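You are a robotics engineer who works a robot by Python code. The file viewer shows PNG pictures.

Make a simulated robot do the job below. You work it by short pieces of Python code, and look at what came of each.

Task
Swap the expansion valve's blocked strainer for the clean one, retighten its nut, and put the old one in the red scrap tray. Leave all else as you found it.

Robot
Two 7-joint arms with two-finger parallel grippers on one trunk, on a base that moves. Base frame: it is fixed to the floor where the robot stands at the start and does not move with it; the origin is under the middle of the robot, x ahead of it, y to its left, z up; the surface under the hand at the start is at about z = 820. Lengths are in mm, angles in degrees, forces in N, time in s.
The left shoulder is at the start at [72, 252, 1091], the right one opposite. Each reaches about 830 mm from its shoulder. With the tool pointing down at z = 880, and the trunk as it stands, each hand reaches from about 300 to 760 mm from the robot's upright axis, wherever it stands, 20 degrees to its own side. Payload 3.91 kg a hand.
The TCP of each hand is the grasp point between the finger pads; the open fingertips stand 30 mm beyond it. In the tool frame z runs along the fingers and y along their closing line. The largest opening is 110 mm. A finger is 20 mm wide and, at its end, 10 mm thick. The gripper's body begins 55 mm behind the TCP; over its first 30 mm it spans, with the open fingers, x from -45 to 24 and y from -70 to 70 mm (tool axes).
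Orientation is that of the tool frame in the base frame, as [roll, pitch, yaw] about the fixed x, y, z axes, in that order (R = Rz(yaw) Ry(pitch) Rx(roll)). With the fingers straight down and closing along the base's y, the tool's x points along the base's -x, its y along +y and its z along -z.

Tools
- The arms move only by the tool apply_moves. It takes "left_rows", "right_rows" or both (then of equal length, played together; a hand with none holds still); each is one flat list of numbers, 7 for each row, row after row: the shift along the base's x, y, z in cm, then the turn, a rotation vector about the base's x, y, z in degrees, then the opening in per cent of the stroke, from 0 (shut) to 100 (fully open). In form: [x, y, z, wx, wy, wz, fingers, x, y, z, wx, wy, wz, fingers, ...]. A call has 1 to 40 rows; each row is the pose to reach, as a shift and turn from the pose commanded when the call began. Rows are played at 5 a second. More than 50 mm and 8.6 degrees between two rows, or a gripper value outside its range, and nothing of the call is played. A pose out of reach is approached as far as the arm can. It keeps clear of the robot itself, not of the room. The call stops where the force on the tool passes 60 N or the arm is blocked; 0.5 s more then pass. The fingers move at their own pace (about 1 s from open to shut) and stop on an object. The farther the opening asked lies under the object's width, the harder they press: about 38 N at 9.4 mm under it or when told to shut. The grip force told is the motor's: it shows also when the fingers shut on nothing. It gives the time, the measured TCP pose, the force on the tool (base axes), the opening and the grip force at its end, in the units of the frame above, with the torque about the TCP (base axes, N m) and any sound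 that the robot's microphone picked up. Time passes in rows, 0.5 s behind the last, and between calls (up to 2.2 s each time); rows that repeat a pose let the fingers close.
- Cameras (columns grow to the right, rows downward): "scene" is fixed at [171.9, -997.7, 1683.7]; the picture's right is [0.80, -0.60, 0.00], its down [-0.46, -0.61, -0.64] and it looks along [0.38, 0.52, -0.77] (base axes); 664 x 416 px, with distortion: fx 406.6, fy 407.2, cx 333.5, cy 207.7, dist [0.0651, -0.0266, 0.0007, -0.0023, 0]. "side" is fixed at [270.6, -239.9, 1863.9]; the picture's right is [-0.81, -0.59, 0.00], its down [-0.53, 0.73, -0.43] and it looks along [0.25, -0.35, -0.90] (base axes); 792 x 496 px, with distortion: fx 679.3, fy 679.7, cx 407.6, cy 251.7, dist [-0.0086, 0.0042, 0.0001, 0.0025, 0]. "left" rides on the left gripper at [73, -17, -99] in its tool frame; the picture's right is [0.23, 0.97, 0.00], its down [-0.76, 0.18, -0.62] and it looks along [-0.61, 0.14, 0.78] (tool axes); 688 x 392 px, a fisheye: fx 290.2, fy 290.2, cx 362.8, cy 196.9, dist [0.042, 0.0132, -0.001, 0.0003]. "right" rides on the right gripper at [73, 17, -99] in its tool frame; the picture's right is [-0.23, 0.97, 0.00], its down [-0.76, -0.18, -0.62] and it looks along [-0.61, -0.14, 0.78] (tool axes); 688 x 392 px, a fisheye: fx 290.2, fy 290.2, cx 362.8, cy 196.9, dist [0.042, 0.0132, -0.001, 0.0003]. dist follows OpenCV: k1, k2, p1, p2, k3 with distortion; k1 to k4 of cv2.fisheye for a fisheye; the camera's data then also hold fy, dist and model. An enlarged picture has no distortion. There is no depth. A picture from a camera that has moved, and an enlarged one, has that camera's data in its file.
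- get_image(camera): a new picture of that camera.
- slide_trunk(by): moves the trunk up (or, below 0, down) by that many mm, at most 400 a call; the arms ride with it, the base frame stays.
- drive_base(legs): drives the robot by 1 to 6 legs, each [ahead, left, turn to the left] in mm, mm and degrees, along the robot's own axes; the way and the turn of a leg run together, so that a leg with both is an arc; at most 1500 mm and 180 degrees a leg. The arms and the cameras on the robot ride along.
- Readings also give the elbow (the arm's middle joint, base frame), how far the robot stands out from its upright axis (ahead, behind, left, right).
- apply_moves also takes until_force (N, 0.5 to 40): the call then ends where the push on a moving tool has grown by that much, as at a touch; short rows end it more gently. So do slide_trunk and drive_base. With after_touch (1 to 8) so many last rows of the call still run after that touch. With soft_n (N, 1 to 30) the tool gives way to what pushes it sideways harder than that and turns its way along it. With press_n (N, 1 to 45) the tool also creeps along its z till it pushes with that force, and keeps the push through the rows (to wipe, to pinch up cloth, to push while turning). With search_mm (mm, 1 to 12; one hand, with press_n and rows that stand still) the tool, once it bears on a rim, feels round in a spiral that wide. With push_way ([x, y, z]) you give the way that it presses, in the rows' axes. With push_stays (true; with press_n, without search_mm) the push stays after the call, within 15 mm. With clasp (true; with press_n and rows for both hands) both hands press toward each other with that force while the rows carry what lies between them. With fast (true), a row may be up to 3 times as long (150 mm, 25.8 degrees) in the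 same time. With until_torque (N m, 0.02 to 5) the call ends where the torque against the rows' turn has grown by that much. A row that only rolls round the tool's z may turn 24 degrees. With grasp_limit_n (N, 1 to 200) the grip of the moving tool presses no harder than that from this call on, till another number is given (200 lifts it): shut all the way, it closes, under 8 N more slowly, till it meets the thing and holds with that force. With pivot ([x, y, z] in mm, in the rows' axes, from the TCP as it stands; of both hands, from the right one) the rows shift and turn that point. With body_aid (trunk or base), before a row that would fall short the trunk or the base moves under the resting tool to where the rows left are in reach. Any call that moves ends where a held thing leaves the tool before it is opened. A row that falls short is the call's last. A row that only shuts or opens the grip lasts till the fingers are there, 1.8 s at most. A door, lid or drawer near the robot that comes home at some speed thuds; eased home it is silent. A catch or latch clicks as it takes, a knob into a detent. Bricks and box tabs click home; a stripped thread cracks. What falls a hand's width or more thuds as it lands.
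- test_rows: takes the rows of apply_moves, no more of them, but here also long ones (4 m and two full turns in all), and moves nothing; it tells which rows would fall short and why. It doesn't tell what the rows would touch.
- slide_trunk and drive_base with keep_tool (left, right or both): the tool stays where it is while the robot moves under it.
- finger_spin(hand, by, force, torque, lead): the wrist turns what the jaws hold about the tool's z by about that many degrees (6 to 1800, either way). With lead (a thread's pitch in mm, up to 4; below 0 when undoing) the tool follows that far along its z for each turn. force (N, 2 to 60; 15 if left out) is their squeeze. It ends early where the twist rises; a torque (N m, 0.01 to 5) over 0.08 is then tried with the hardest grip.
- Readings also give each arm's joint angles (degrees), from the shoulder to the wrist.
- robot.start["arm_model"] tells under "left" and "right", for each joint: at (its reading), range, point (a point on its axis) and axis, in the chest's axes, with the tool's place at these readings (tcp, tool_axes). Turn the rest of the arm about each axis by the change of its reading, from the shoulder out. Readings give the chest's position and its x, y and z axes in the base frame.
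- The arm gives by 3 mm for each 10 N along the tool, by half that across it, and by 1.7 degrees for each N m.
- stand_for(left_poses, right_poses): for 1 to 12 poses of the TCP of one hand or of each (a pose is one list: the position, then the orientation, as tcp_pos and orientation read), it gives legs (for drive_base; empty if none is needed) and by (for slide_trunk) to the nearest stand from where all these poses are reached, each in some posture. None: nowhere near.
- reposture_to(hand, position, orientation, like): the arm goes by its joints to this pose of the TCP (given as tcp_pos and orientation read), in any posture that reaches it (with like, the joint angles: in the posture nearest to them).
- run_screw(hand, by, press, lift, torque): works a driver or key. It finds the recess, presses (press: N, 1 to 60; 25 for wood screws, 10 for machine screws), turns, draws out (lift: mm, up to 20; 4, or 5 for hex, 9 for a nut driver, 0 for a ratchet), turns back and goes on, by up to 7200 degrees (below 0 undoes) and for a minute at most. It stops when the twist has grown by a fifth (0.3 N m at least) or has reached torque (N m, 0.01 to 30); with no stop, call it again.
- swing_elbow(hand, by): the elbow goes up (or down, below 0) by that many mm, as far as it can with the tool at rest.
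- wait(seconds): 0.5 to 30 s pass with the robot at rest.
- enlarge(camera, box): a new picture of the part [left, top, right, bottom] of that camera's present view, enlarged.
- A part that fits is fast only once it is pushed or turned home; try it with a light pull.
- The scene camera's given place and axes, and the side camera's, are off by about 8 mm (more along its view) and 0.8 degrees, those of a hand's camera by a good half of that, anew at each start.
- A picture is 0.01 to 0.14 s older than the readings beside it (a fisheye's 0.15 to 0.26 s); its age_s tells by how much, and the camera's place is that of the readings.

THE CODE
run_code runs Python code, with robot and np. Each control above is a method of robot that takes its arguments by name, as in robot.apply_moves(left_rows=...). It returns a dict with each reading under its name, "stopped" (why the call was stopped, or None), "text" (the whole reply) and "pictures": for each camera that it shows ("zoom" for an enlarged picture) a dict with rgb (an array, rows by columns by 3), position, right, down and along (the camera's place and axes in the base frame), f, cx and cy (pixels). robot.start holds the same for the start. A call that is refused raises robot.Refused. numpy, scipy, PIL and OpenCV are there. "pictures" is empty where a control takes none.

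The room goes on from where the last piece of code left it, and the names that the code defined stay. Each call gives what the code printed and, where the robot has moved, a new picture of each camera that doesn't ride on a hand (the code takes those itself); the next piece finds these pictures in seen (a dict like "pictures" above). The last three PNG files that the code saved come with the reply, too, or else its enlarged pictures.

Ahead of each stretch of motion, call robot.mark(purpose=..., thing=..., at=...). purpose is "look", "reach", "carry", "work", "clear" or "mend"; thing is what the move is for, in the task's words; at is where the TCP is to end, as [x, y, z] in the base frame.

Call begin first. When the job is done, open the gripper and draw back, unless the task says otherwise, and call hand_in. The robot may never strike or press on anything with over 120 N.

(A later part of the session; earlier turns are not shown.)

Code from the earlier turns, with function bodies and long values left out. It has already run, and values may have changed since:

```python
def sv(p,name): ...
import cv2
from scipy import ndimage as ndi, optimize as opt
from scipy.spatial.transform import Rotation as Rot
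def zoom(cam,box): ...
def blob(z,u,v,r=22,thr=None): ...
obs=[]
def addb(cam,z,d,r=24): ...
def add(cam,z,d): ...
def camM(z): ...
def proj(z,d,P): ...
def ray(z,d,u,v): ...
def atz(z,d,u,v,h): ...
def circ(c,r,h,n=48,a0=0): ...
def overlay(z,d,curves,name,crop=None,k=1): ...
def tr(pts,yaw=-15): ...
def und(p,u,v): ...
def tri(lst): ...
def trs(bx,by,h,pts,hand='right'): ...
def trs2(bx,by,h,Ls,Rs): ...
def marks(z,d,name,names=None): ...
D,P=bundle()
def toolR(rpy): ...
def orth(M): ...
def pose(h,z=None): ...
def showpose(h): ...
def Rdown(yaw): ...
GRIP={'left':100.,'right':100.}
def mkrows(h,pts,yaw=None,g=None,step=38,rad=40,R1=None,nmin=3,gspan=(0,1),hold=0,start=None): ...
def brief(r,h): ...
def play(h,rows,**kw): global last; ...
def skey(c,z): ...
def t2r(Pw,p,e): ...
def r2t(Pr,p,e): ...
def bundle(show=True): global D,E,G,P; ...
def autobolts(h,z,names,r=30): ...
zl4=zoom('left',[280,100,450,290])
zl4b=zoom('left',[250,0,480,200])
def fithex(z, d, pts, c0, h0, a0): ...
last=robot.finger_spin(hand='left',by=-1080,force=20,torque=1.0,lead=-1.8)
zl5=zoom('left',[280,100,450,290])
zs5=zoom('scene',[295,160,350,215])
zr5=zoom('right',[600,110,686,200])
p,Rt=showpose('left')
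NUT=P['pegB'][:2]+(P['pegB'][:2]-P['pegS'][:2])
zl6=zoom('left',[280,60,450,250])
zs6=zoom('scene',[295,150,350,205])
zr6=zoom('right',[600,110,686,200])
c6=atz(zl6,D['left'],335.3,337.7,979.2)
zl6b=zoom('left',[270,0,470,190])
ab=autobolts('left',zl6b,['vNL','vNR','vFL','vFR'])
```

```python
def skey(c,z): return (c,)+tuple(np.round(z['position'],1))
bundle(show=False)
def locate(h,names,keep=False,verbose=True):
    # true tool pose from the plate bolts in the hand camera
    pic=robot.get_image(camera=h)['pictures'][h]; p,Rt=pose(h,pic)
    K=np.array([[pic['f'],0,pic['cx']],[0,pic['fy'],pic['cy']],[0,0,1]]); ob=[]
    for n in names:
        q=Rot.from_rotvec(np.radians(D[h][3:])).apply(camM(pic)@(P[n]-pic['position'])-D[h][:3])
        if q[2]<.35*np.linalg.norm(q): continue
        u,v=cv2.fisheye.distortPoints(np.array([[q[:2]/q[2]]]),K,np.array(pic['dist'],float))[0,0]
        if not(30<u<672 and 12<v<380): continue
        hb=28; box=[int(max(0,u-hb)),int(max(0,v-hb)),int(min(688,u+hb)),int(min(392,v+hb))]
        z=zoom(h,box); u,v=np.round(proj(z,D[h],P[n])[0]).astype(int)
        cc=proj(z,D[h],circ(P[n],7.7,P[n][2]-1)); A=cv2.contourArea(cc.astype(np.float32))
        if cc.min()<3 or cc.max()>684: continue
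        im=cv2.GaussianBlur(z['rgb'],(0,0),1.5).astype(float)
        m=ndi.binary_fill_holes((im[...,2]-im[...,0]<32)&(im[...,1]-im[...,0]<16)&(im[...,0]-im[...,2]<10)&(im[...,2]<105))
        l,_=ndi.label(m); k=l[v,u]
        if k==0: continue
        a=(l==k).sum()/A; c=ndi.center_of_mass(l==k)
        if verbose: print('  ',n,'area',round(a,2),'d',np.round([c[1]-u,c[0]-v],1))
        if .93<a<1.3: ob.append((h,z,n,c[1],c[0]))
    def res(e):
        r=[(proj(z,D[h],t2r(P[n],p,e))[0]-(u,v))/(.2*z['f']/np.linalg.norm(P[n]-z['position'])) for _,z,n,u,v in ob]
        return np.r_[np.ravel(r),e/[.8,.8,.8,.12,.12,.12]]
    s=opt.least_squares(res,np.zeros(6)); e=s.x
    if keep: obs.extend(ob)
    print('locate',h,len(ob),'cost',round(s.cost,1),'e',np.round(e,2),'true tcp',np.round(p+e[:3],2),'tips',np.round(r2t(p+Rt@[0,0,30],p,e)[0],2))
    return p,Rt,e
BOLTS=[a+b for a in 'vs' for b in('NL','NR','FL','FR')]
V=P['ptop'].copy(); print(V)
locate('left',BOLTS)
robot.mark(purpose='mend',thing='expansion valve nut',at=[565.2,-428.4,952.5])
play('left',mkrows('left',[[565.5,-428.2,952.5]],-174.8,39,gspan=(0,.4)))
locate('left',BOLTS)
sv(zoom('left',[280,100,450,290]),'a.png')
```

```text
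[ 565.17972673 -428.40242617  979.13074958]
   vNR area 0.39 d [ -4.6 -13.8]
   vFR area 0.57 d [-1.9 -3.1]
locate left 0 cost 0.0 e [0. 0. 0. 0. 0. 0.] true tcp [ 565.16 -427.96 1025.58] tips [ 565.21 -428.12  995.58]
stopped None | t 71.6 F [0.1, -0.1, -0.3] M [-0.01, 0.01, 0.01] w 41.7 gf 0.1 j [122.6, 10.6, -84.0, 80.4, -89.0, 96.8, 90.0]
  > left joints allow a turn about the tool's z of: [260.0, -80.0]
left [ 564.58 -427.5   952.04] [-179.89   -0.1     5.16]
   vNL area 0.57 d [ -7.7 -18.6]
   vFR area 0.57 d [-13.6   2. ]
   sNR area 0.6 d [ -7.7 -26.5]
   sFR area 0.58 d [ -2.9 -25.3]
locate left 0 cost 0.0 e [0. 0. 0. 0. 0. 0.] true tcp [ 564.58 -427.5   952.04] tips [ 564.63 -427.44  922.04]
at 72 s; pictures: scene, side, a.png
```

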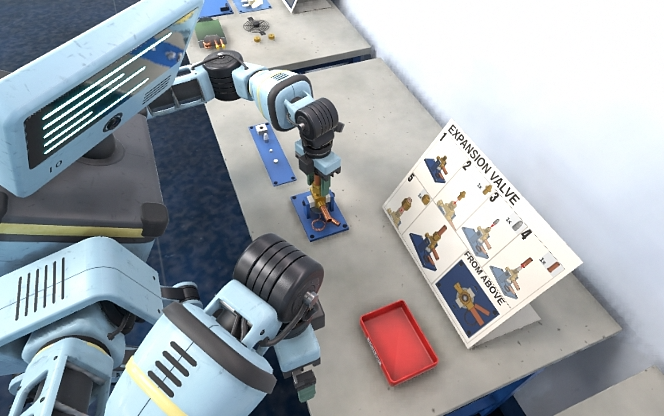

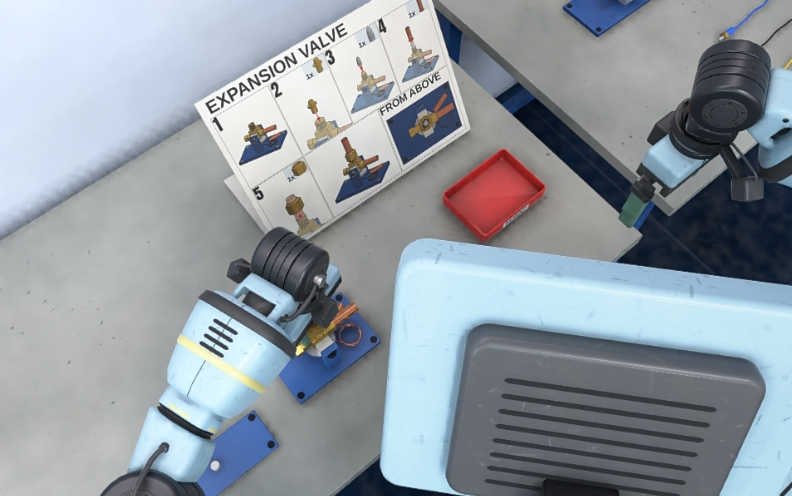

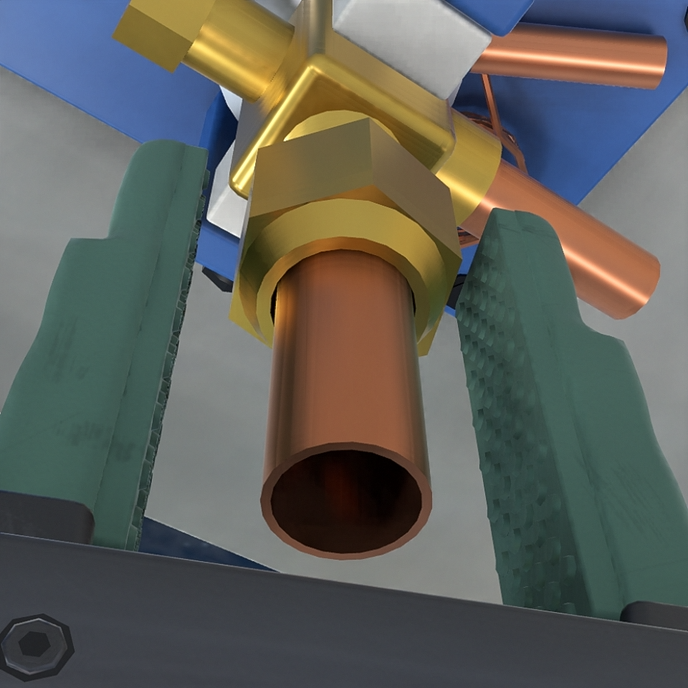

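```python
def locate(h,names=None,keep=False,verbose=False):
    pic=robot.get_image(camera=h)['pictures'][h]; p,Rt=pose(h,pic)
    K=np.array([[pic['f'],0,pic['cx']],[0,pic['fy'],pic['cy']],[0,0,1]]); ob=[]
    for n in names or BOLTS:
        q=Rot.from_rotvec(np.radians(D[h][3:])).apply(camM(pic)@(P[n]-pic['position'])-D[h][:3])
        if q[2]<.35*np.linalg.norm(q): continue
        u,v=cv2.fisheye.distortPoints(np.array([[q[:2]/q[2]]]),K,np.array(pic['dist'],float))[0,0]
        if not(30<u<672 and 12<v<380): continue
        hb=28; box=[int(max(0,u-hb)),int(max(0,v-hb)),int(min(688,u+hb)),int(min(392,v+hb))]
        z=zoom(h,box); u,v=np.round(proj(z,D[h],P[n])[0]).astype(int)
        cc=proj(z,D[h],circ(P[n],5.7,P[n][2])); A=cv2.contourArea(cc.astype(np.float32))
        if cc.min()<3 or cc.max()>684: continue
        im=cv2.GaussianBlur(z['rgb'],(0,0),1.5).astype(float)
        m=ndi.binary_fill_holes((im[...,2]-im[...,0]<38)&(im[...,1]-im[...,0]<18)&(im[...,0]-im[...,2]<10)&(im[...,2]<105))
        l,_=ndi.label(m); k=l[v,u]
        if k==0: continue
        a=(l==k).sum()/A; c=ndi.center_of_mass(l==k)
        if verbose: print('  ',n,'area',round(a,2),'d',np.round([c[1]-u,c[0]-v],1))
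        if .98<a<1.3: ob.append((h,z,n,c[1],c[0]))
    def res(e):
        r=[(proj(z,D[h],t2r(P[n],p,e))[0]-(u,v))/(.2*z['f']/np.linalg.norm(P[n]-z['position'])) for _,z,n,u,v in ob]
        return np.r_[np.ravel(r),e/[.8,.8,.8,.12,.12,.12]]
    s=opt.least_squares(res,np.zeros(6)); e=s.x
    if keep: obs.extend(ob)
    print('locate',h,len(ob),'cost',round(s.cost,1),'e',np.round(e,2),'true tcp',np.round(p+e[:3],2),'tips',np.round(r2t(p+Rt@[0,0,30],p,e)[0],2))
    return p,Rt,e
locate('left',keep=True,verbose=True)
z=zoom('left',[280,100,450,290]); add('left',z,{'ptop':(346,501)})
play('left',[[0,0,0,0,0,0,22]])
rows=[[0,0,dz/10,0,0,a,22] for dz,a in ((0.3,4),(1,10),(3,16),(6,19),(10,20))]
play('left',rows,until_force=8)
sv(zoom('left',[280,100,450,290]),'a.png'); sv(zoom('right',[600,110,686,200]),'b.png')
```

```text
vNL area 1.06 d [ -7.3 -18.9]
   vNR area 2.04 d [ 18.3 -59.3]
   vFR area 1.05 d [-14.    1.8]
   sNR area 1.08 d [ -7.6 -26.7]
   sFR area 1.06 d [ -2.8 -25.3]
locate left 4 cost 15.0 e [-0.18 -1.05  1.01  0.09  0.05  0.56] true tcp [ 564.4  -428.55  953.05] tips [ 564.42 -428.44  923.05]
stopped None | t 72.4 F [-1.1, 0.1, -0.1] M [-0.02, 0.04, 0.0] w 29.9 gf 22.5 j [122.6, 10.6, -84.0, 80.4, -88.9, 96.8, 89.9]
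  > left_mean force: [0.13, -0.04, -0.18]
  > right_mean force: [-0.01, 0.09, -0.07]
  > left joints allow a turn about the tool's z of: [260.0, -80.0]
left [ 564.39 -428.3   951.93] [-179.78   -0.      5.15]
stopped None | t 73.8 F [0.0, 0.1, -0.4] M [-0.01, 0.0, 0.0] w 29.9 gf 22.7 j [123.4, 10.4, -83.5, 79.8, -88.3, 97.6, 109.7]
  > left joints allow a turn about the tool's z of: [280.0, -60.0]
left [ 564.48 -428.33  962.56] [-179.97    0.05   25.07]
at 74 s; pictures: scene, side, a.png, b.png
```

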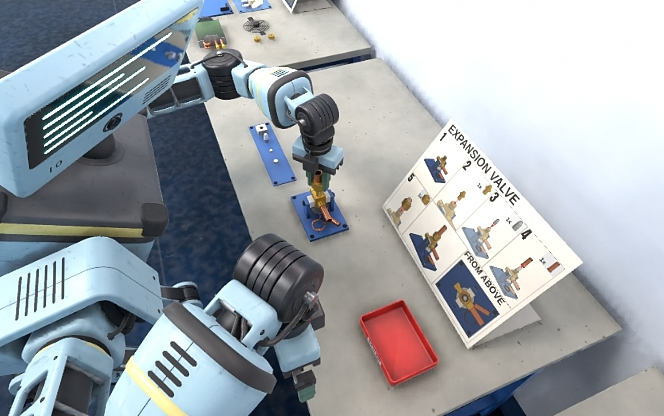

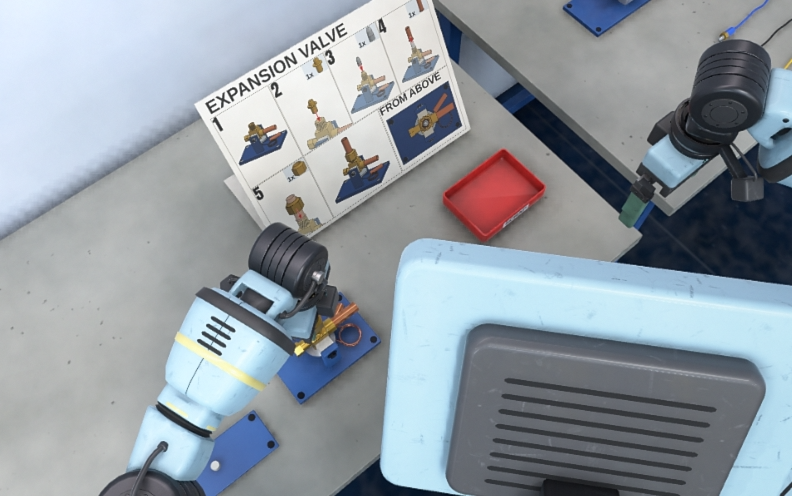

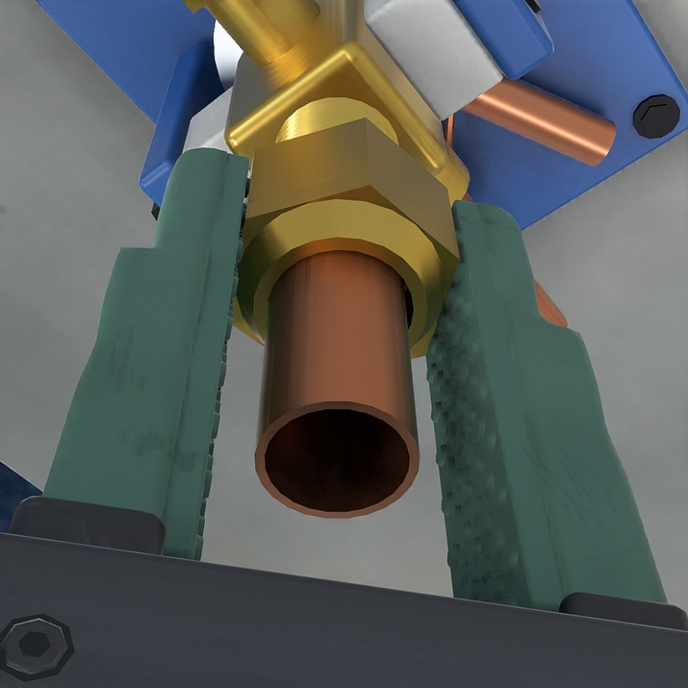

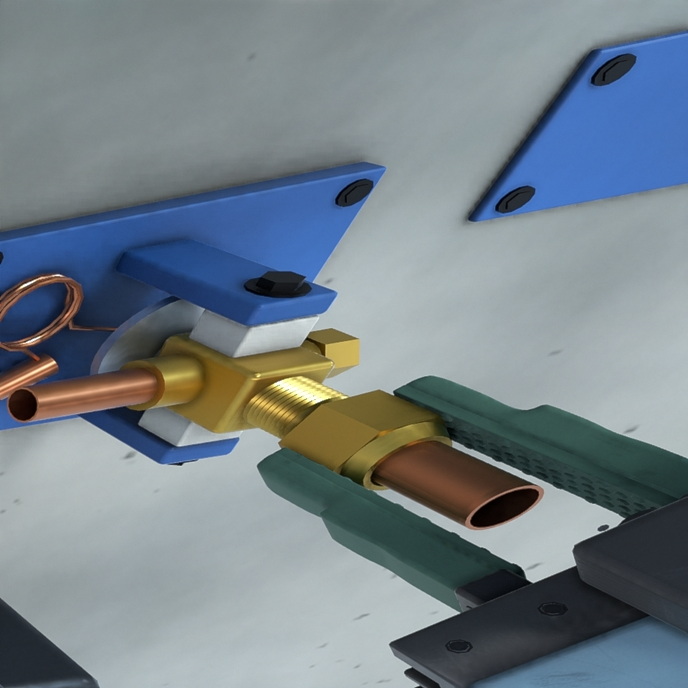

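```python
robot.mark(purpose='carry',thing='expansion valve nut',at=[float(NUT[0]),float(NUT[1]),857])
play('left',mkrows('left',[[564.7,-428.3,1027]],step=12))
zl7=zoom('left',[280,60,450,250]); sv(zl7,'a.png'); zs7=zoom('scene',[298,160,340,205]); sv(zs7,'b.png'); zr7=zoom('right',[610,125,686,200]); sv(zr7,'c.png')
```

```text
stopped None | t 75.8 F [-1.1, 0.3, 0.6] M [-0.02, -0.02, -0.04] w 29.9 gf 23.3 j [129.6, 9.1, -82.0, 76.2, -83.1, 101.5, 108.4]
  > left joints allow a turn about the tool's z of: [280.0, -60.0]
left [ 565.55 -428.55 1027.23] [-179.85   -0.02   25.14]
at 76 s; pictures: scene, side, a.png, b.png, c.png
```

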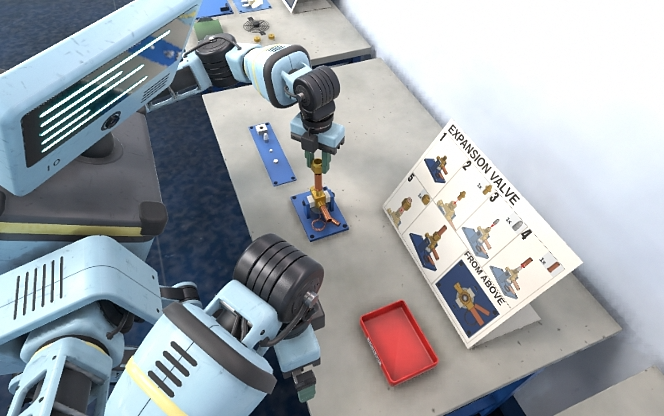

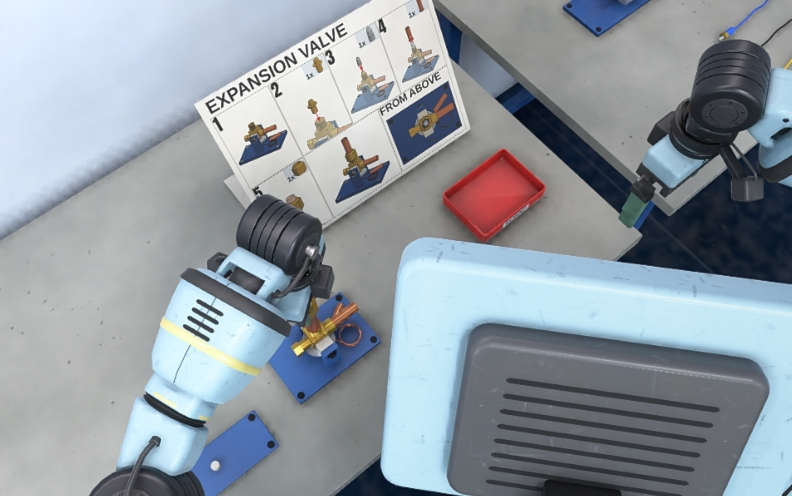

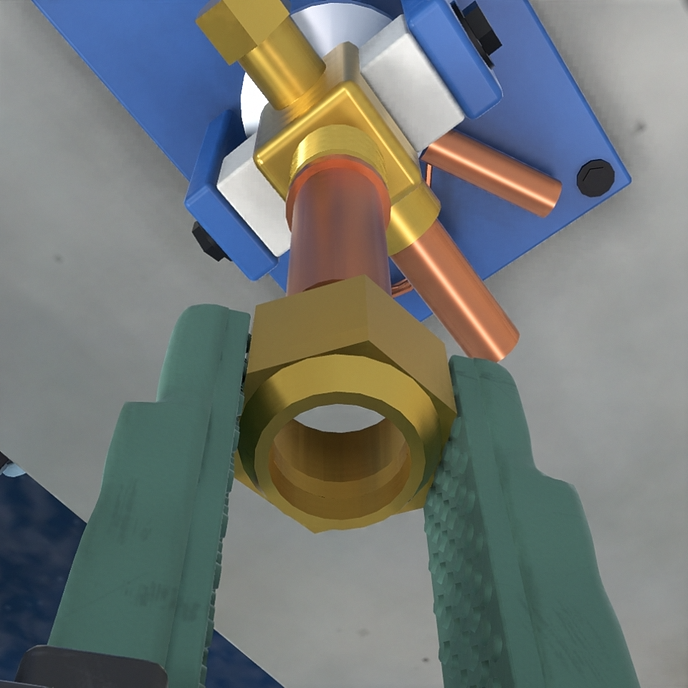

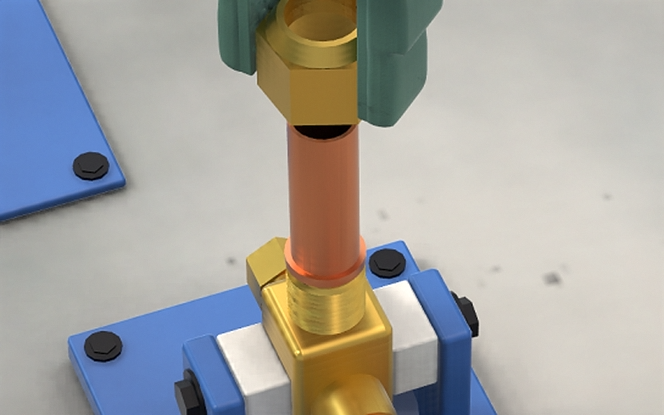

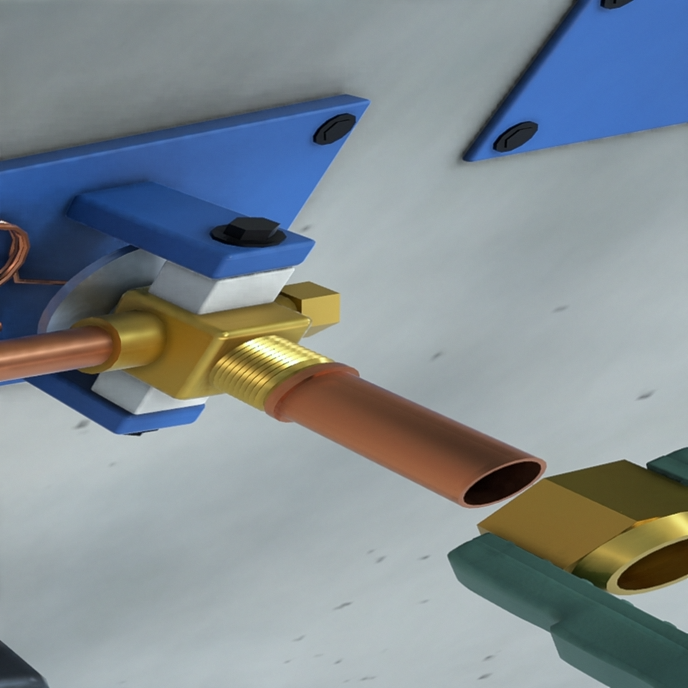

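```python
locate('left',keep=True)
YL=165.4
rows=mkrows('left',[[NUT[0],NUT[1]-20,1020],[NUT[0],NUT[1],866]],YL,rad=130)
print(robot.test_rows(left_rows=[float(x) for x in rows.ravel()])['text'])
play('left',rows)
p,Rt,e=locate('left',keep=True,verbose=True)
z=zoom('left',[250,40,480,240]); sv(z,'a.png')
sv(zoom('scene',[255,140,310,195]),'b.png')
```

```text
locate left 3 cost 3.1 e [-0.88 -0.43 -1.41 -0.09  0.06 -0.02] true tcp [ 564.67 -428.98 1025.83] tips [ 564.61 -428.95  995.83]
every row is in reach
stopped None | t 78.2 F [-0.2, 0.9, 0.2] M [-0.01, -0.02, -0.05] w 29.9 gf 22.6 j [113.4, 42.9, -87.2, 108.9, -95.2, 89.7, 66.0]
  > left joints allow a turn about the tool's z of: [230.0, -100.0]
left [ 563.52 -240.33  866.06] [179.88   0.18 -14.56]
   vNL area 1.1 d [-45.1 -37.1]
   vFL area 1.04 d [-45.7 -11. ]
   sNL area 0.48 d [ 9.9 -4.6]
   sFL area 1.16 d [ -0.3 -12. ]
   sFR area 1.02 d [-30.3 -38. ]
locate left 4 cost 16.0 e [-1.32 -1.36  3.13 -0.14 -0.05  0.36] true tcp [ 562.2  -241.69  869.19] tips [ 562.12 -241.8   839.19]
at 78 s; pictures: scene, side, a.png, b.png
```

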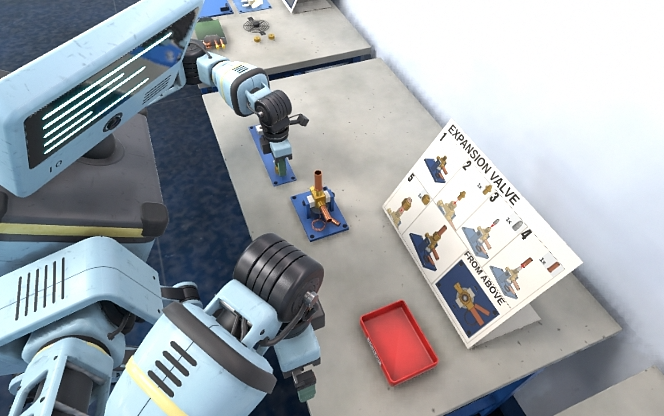

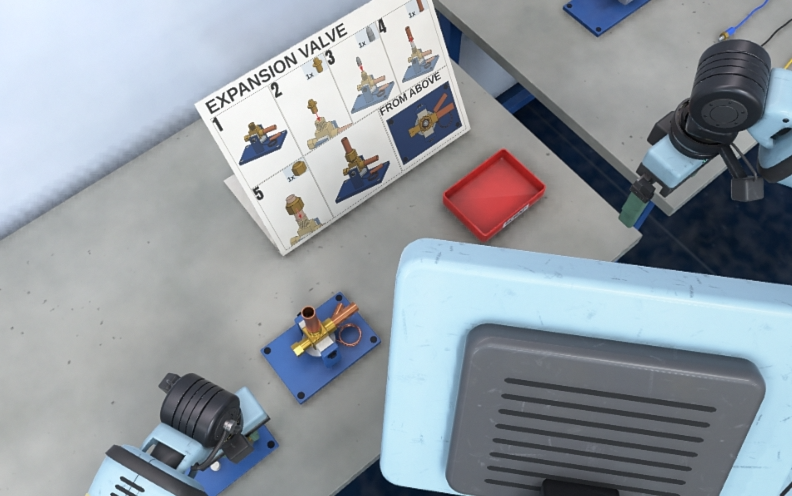

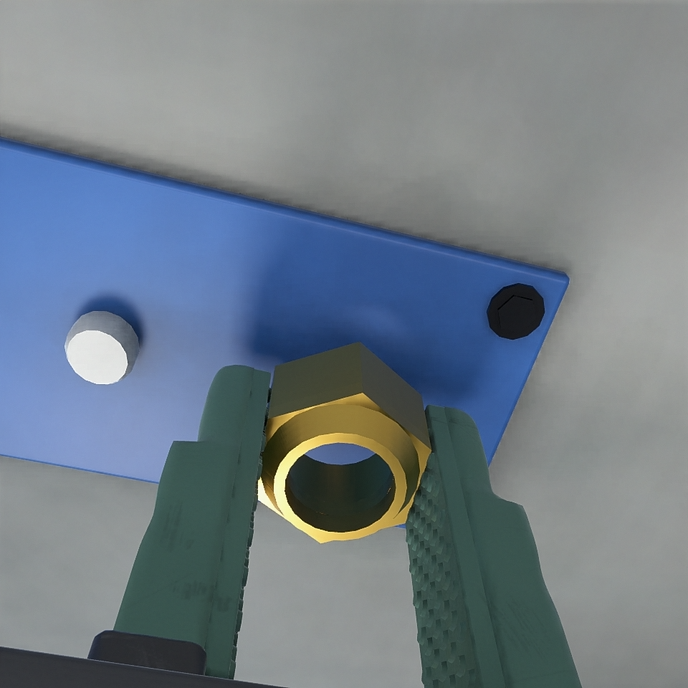

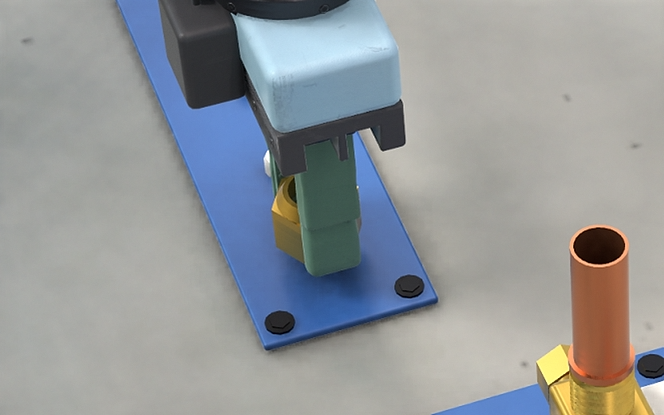

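```python
add('left',z,{'pegB':(96.5,356.5)})
play('left',[[0,0,-.2*k,0,0,0,22] for k in range(1,10)],until_force=2.5)
p,Rt,e=locate('left',keep=True)
NUTPOSE=(p.copy(),Rt.copy(),e.copy())
z=zoom('left',[250,40,480,240]); sv(z,'a.png'); zl_nut=z
```

```text
stopped stopped in row 6 (left hand): the force on the tool changed by as much as was asked; the commanded pose now lies on the row's line, as far along as the tool got | t 80.0 F [0.2, 0.3, 0.7] M [-0.03, 0.03, 0.02] w 29.9 gf 22.6 j [112.5, 42.8, -87.5, 108.8, -96.2, 88.9, 66.2]
  > left joints allow a turn about the tool's z of: [230.0, -100.0]
  > stopped in row 6 (left hand): the force on the tool changed by as much as was asked; the commanded pose now lies on the row's line, as far along as the tool got
left [ 563.05 -242.23  857.26] [179.78   0.07 -14.42]
locate left 3 cost 1.7 e [-1.33  0.4  -0.16  0.02  0.05 -0.02] true tcp [ 561.72 -241.83  857.09] tips [ 561.63 -241.93  827.09]
at 80 s; pictures: scene, side, a.png
```

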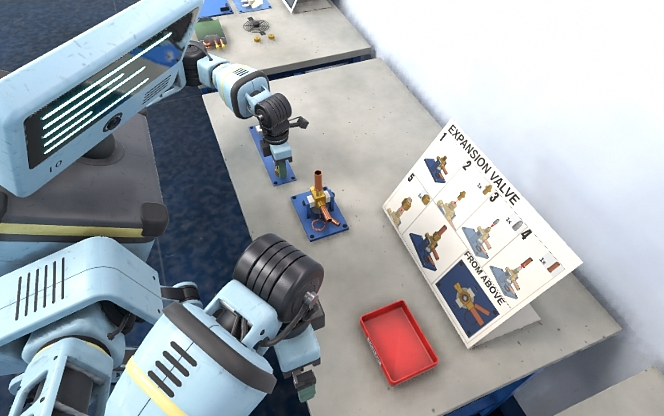

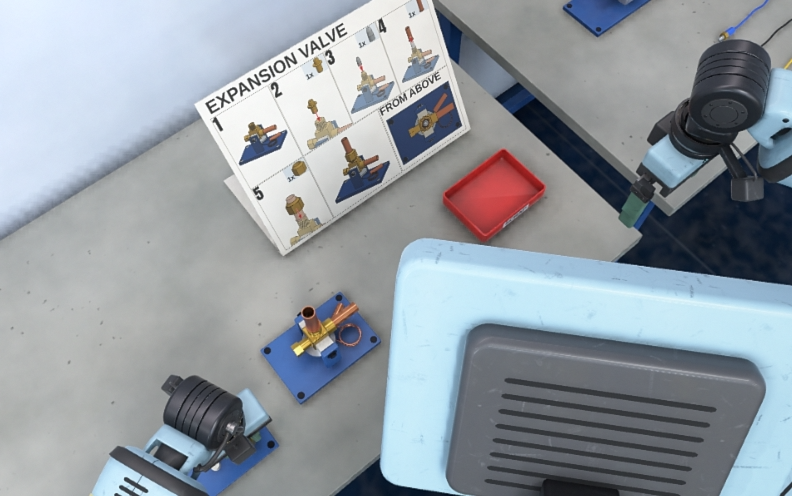

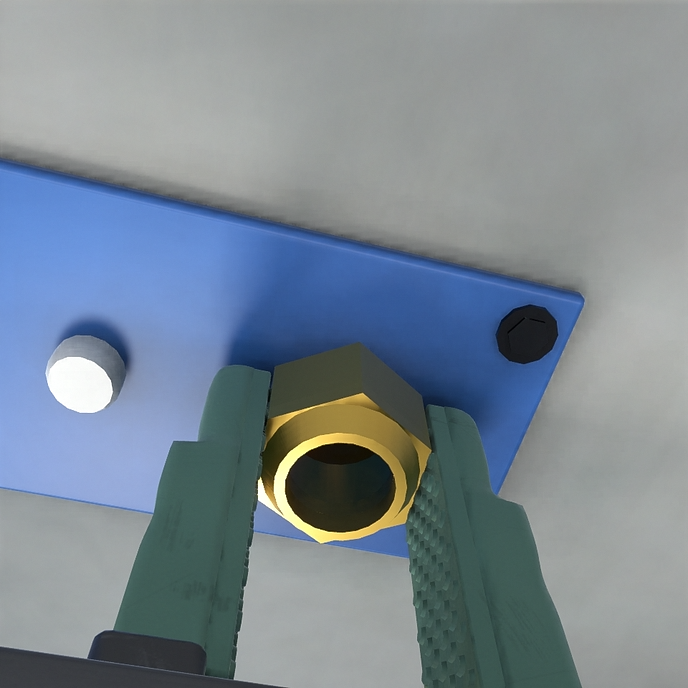

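```python
EST={}
def mkrows(h,pts,yaw=None,g=None,step=38,rad=40,R1=None,nmin=1,gspan=(0,1),tail=(.55,.25,.07,.01),head=(.3,.75),rspan=(0,1)):
    p0,R0_=EST.get(h) or pose(h)
    W=[p0]+[np.array(p,float) for p in pts]
    path=[W[0]]
    for i in range(1,len(W)-1):
        a,b,c=W[i-1],W[i],W[i+1]
        la,lc=np.linalg.norm(b-a),np.linalg.norm(c-b)
        ri=rad[i-1] if np.ndim(rad) else rad
        ra=min(ri,la*(1 if i==1 else .5)); rc=min(ri,lc*(1 if i==len(W)-2 else .5))
        s,e=b+(a-b)/la*ra,b+(c-b)/lc*rc
        for t in np.linspace(0,1,15): path.append((1-t)**2*s+2*t*(1-t)*b+t*t*e)
    path.append(W[-1]); path=np.array(path)
    s=np.r_[0,np.cumsum(np.linalg.norm(np.diff(path,axis=0),axis=1))]
    Rt=R1 if R1 is not None else (Rdown(yaw) if yaw is not None else R0_)
    w=np.degrees(Rot.from_matrix(Rt@R0_.T).as_rotvec())
    n=max(nmin,int(np.ceil(max(s[-1]/step,np.linalg.norm(w)/8/(rspan[1]-rspan[0]))-sum(head)-sum(tail))))
    v=np.r_[head,np.ones(n),tail]; f=np.cumsum(v)/v.sum()
    g0=GRIP[h]; g1=g0 if g is None else g
    rows=[]
    for x in f:
        p=np.array([np.interp(x*s[-1],s,path[:,k]) for k in range(3)])
        gx=np.clip((x-gspan[0])/(gspan[1]-gspan[0]),0,1); rx=np.clip((x-rspan[0])/(rspan[1]-rspan[0]),0,1)
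        rows.append(list((p-p0)/10)+list(w*rx)+[g0+(g1-g0)*gx])
    return np.array(rows)
def book(h,rows,start):
    GRIP[h]=float(rows[-1,6])
    if last['stopped'] is None: EST[h]=(start[0]+rows[-1,:3]*10,Rot.from_rotvec(np.radians(rows[-1,3:6])).as_matrix()@start[1])
    else: EST[h]=pose(h)
    brief(last,h); print('  est',np.round(EST[h][0],2))
def play(h,rows,**kw):
    global last
    rows=np.array(rows,float); start=EST.get(h) or pose(h)
    last=robot.apply_moves(**{h+'_rows':[float(x) for x in rows.ravel()]},**kw)
    book(h,rows,start)
def fix(h,k=.75,**kw):
    p,Rt,e=locate(h,**kw); pt=p+e[:3]; Rtrue=Rot.from_rotvec(np.radians(e[3:])).as_matrix()@Rt
    p0,R0_=EST.get(h) or (pt,Rtrue)
    EST[h]=(p0+k*(pt-p0),Rot.from_rotvec(.5*Rot.from_matrix(Rtrue@R0_.T).as_rotvec()).as_matrix()@R0_)
    print('  true rpy',np.round(Rot.from_matrix(Rtrue).as_euler('xyz',degrees=True),2),'est',np.round(EST[h][0],2))
    return p,Rt,e
fix('left')
robot.mark(purpose='clear',thing='expansion valve nut',at=[562,-242,900])
play('left',[[0,0,0,0,0,0,35]])
V=P['ptop'].copy()
robot.mark(purpose='reach',thing='inlet pipe over the strainer',at=[565,-428.4,985])
s0=EST['left'][0]
rows=mkrows('left',[[s0[0],s0[1],1000],[V[0],V[1],1075],[V[0],V[1],1020]],YL,29,rad=[110,50],gspan=(.3,.7))
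print(np.round(s0+rows[:,:3]*10))
play('left',rows)
p,Rt,e=fix('left',keep=True,verbose=True)
zl8=zoom('left',[280,60,450,250]); overlay(zl8,D['left'],[t2r(circ(V,9.45,V[2]),p,e),t2r(circ(V,11,927),p,e)],'a.png',None,1.5)
sv(zoom('scene',[255,140,310,195]),'b.png')
```

```text
locate left 3 cost 1.7 e [-1.34  0.39 -0.17  0.02  0.05 -0.02] true tcp [ 561.72 -241.84  857.09] tips [ 561.63 -241.93  827.09]
  true rpy [179.79   0.13 -14.44] est [ 561.72 -241.84  857.09]
stopped None | t 80.5 F [-0.2, -0.1, 0.0] M [0.01, 0.0, 0.02] w 38.5 gf 0.1 j [112.5, 42.8, -87.5, 108.8, -96.3, 88.9, 66.2]
  > left_mean force: [-0.07, -0.01, 0.12]
  > right_mean force: [-0.29, 0.23, 0.37]
  > left joints allow a turn about the tool's z of: [230.0, -100.0]
left [ 562.96 -242.12  857.15] [179.78   0.07 -14.42]
  est [ 561.72 -241.84  857.09]
[[ 562. -242.  868.]
 [ 562. -242.  894.]
 [ 562. -245.  929.]
 [ 562. -255.  962.]
 [ 562. -273.  992.]
 [ 563. -298. 1017.]
 [ 563. -328. 1034.]
 [ 564. -360. 1048.]
 [ 565. -393. 1060.]
 [ 565. -423. 1050.]
 [ 565. -428. 1032.]
 [ 565. -428. 1023.]
 [ 565. -428. 1020.]
 [ 565. -428. 1020.]]
stopped None | t 83.5 F [-0.3, -0.8, 0.8] M [-0.03, 0.03, 0.02] w 31.9 gf 0.0 j [132.3, 9.6, -86.2, 76.7, -79.7, 98.0, 68.6]
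  > left joints allow a turn about the tool's z of: [240.0, -130.0]
left [ 566.29 -429.59 1020.07] [179.78  -0.07 -14.42]
  est [ 565.18 -428.4  1020.  ]
   vNL area 1.06 d [ -1.6 -19.1]
   vNR area 1.04 d [ -2.  -18.9]
   vFL area 1.02 d [ -3.6 -23.3]
   vFR area 1.04 d [ -1.8 -21.3]
   sNL area 0.69 d [ 0.7 -1.7]
   sNR area 1.07 d [ -0.4 -20.3]
   sFL area 0.97 d [-0.9 -4.9]
   sFR area 1.05 d [ -1.9 -19.5]
locate left 6 cost 4.2 e [-1.25 -0.32  1.39  0.05  0.14  0.  ] true tcp [ 565.04 -429.91 1021.46] tips [ 564.97 -430.01  991.46]
  true rpy [179.79   0.08 -14.42] est [ 565.07 -429.53 1021.1 ]
at 84 s; pictures: scene, side, a.png, b.png
```

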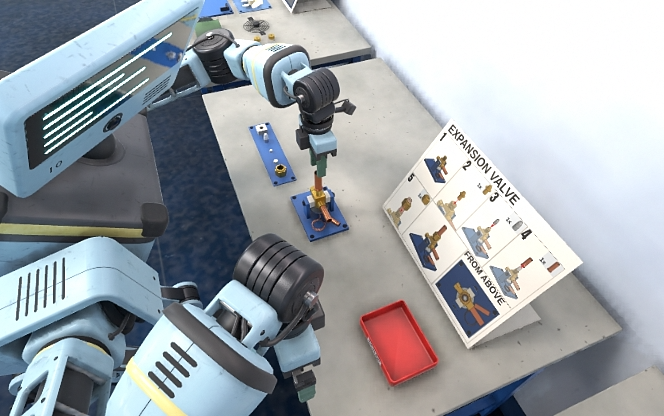

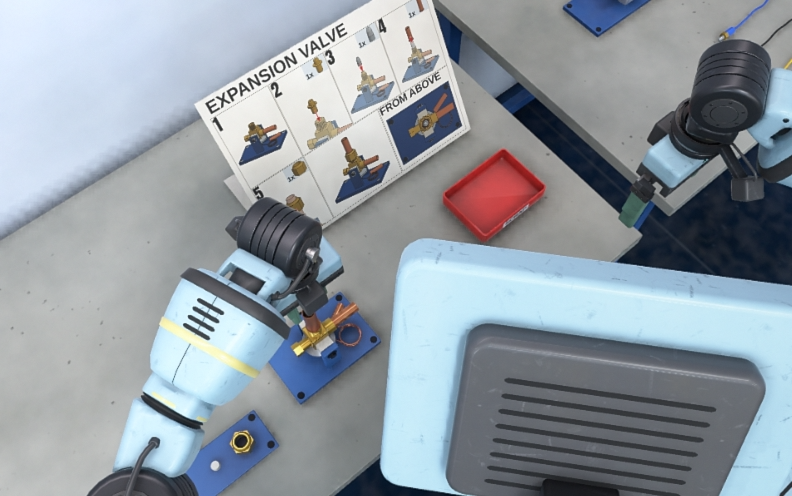

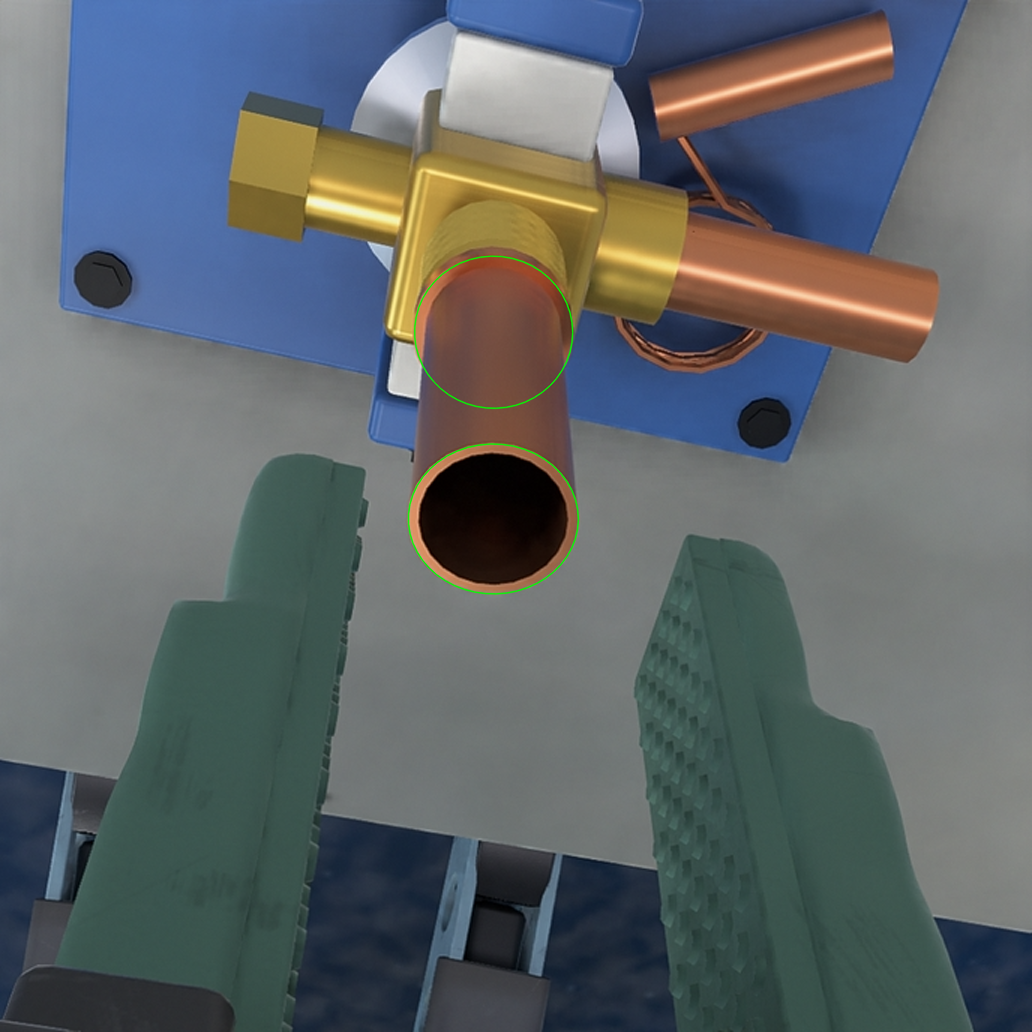

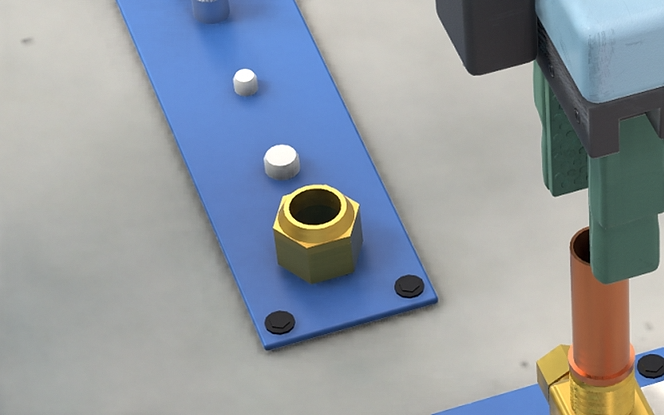

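```python
add('left',zl8,{'ptop':(493.5/1.5-.17,518.7/1.5-.17)})
add('left',zl_nut,{'pegB':(80,384.5)})
bundle()
V=P['ptop'].copy()
fix('left',k=1)
play('left',mkrows('left',[[V[0],V[1],982]],YL,24,step=16,tail=(.5,.15,.02)))
p,Rt,e=fix('left',k=1)
z=zoom('left',[280,60,450,250]); overlay(z,D['left'],[t2r(circ(V,9.45,V[2]),p,e),t2r(circ(V,11,927),p,e)],'a.png',None,1.5)
```

```text
cost 37.22870667728137 207 G [ 9.72  0.61 29.92]
scene [-0.82 -0.32 -5.88  0.55 -0.83  0.43]
side [10.05  0.5  -6.71  0.08 -0.18 -0.24]
left [-0.46 -3.62 -4.84  0.03  0.07 -0.27]
right [-0.55  0.69  6.72  0.03  0.01  0.79]
hole [613.8 -46.9 839. ]
pegB [ 575.7 -192.6  828.6]
pegS [ 588.4 -144.   828.1]
ptop [ 565.6 -428.4  978.4]
sFL [646.9 -23.5 822.5]
sFR [ 580.3 -277.7  822.5]
sNL [596.4 -10.2 822.5]
sNR [ 529.9 -264.5  822.4]
tip [601.2 -95.4 852.7]
vFL [ 628.4 -371.1  828.5]
vFR [ 592.3 -508.9  828.5]
vNL [ 539.2 -347.8  828.5]
vNR [ 503.2 -485.5  828.4]
[356.3, -50.6, 1279.2] left [ 0.25  0.61  0.57  0.05 -0.01 -0.  ]
[262.5, -411.5, 1225.1] right [-0.34  0.17  0.1   0.1   0.03  0.01]
[376.8, -438.7, 1279.2] left [-0.35  0.74  0.08 -0.02  0.03 -0.08]
[192.4, -763.7, 1226.1] right [ 0.23  0.66 -0.63 -0.03  0.03  0.  ]
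[490.8, -426.3, 1122.5] left [ 1.02 -0.31 -0.49 -0.1   0.13 -0.12]
[641.3, -430.0, 1050.0] left [-0.13 -0.67 -0.7  -0.06 -0.06 -0.06]
[579.6, -353.9, 1124.2] left [ 0.96  0.26 -0.31 -0.11  0.07 -0.06]
[192.4, -763.6, 1226.2] right [ 0.04 -0.39 -0.11 -0.09  0.06 -0.01]
[635.6, -404.2, 1051.2] left [ 0.72 -0.52  0.61 -0.03  0.07  0.55]
[624.5, -382.4, 1126.3] left [-0.33 -0.03 -1.85 -0.11  0.02 -0.12]
[638.8, -242.1, 964.8] left [-0.37 -0.9   2.44 -0.12 -0.07  0.24]
[638.2, -243.6, 956.1] left [-0.38  0.82 -0.91  0.03  0.09 -0.13]
[641.2, -430.9, 1119.1] left [-0.91 -0.25  1.05  0.06  0.   -0.1 ]
locate left 6 cost 1.9 e [-0.64 -0.13  0.97  0.03  0.08 -0.07] true tcp [ 565.65 -429.72 1021.05] tips [ 565.62 -429.83  991.05]
  true rpy [179.79   0.01 -14.49] est [ 565.65 -429.72 1021.05]
stopped None | t 84.8 F [0.0, 0.3, -0.7] M [0.01, 0.0, 0.02] w 25.5 gf 0.0 j [129.1, 10.4, -88.1, 79.3, -82.5, 95.0, 69.1]
  > left joints allow a turn about the tool's z of: [240.0, -100.0]
left [ 565.92 -428.15  981.38] [-179.82   -0.21  -14.97]
  est [ 565.62 -428.41  982.  ]
locate left 6 cost 3.4 e [ 0.16  0.11  1.88  0.06  0.02 -0.03] true tcp [ 566.09 -428.05  983.26] tips [ 566.21 -427.95  953.26]
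  true rpy [-179.77   -0.18  -15.  ] est [ 566.09 -428.05  983.26]
at 85 s; pictures: scene, side, a.png
```

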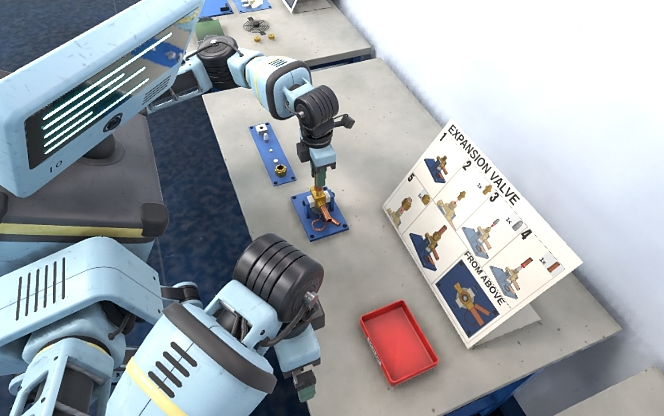

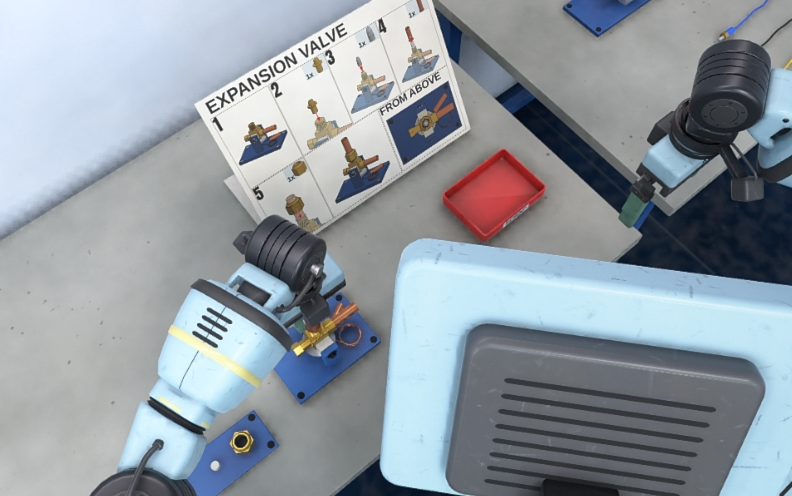

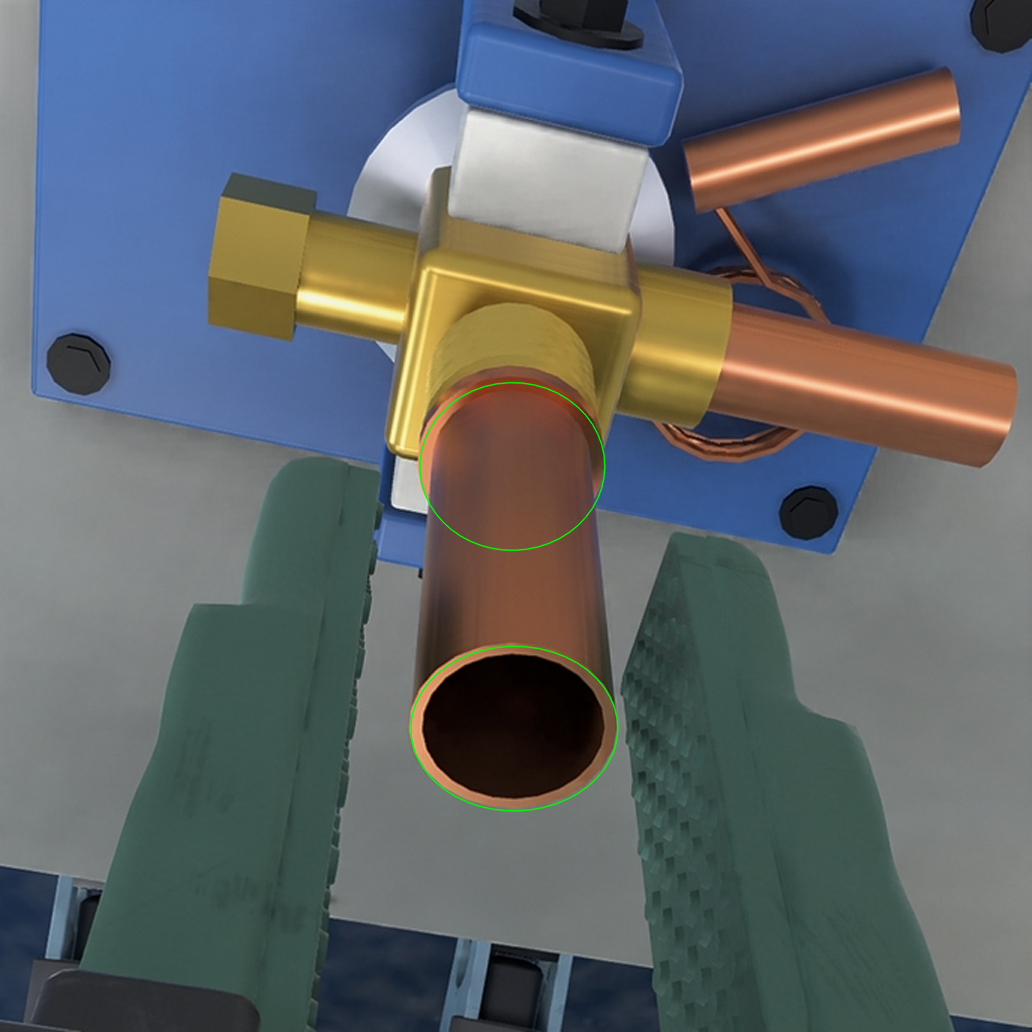

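```python
play('left',[[-.03,-.03,0,0,0,0,13]])
p,Rt,e=fix('left',k=1); PIPEG=(p+e[:3],Rot.from_rotvec(np.radians(e[3:])).as_matrix()@Rt)
zl_pg=zoom('left',[280,60,450,250]); zr_pg=zoom('right',[610,125,686,200])
PB=P['pegB'].copy()
robot.mark(purpose='carry',thing='inlet pipe over the strainer',at=[float(PB[0]),float(PB[1]),881])
s0=EST['left'][0]
play('left',mkrows('left',[[s0[0],s0[1],1032]],step=7,tail=(.5,.15,.02)),until_force=12)
p,Rt,e=fix('left')
zl9=zoom('left',[280,60,450,250]); sv(zl9,'a.png'); zs9=zoom('scene',[298,160,340,205]); sv(zs9,'b.png'); zr9=zoom('right',[610,125,686,200]); sv(zr9,'c.png')
```

```text
stopped None | t 85.4 F [-0.8, -0.3, 0.7] M [0.03, -0.04, -0.02] w 18.5 gf 13.9 j [129.1, 10.4, -88.2, 79.3, -82.4, 95.0, 69.1]
  > left joints allow a turn about the tool's z of: [240.0, -100.0]
left [ 565.81 -428.23  981.49] [-179.82   -0.21  -14.99]
  est [ 565.79 -428.35  983.26]
locate left 7 cost 0.6 e [ 0.01 -0.15 -0.4   0.02  0.01 -0.  ] true tcp [ 565.82 -428.38  981.08] tips [ 565.94 -428.31  951.08]
  true rpy [-179.8    -0.19  -14.99] est [ 565.82 -428.38  981.08]
stopped None | t 88.1 F [0.2, 0.4, 0.3] M [-0.01, 0.0, 0.0] w 18.6 gf 14.2 j [133.3, 9.5, -85.4, 76.3, -79.3, 99.5, 68.1]
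  > left joints allow a turn about the tool's z of: [240.0, -130.0]
left [ 565.42 -427.23 1033.47] [-179.88   -0.23  -14.85]
  est [ 565.82 -428.38 1032.  ]
locate left 6 cost 7.7 e [-0.3  -0.22 -2.79 -0.02  0.02 -0.11] true tcp [ 565.11 -427.45 1030.69] tips [ 565.23 -427.43 1000.69]
  true rpy [-179.9    -0.22  -14.95] est [ 565.29 -427.68 1031.01]
at 88 s; pictures: scene, side, a.png, b.png, c.png
```

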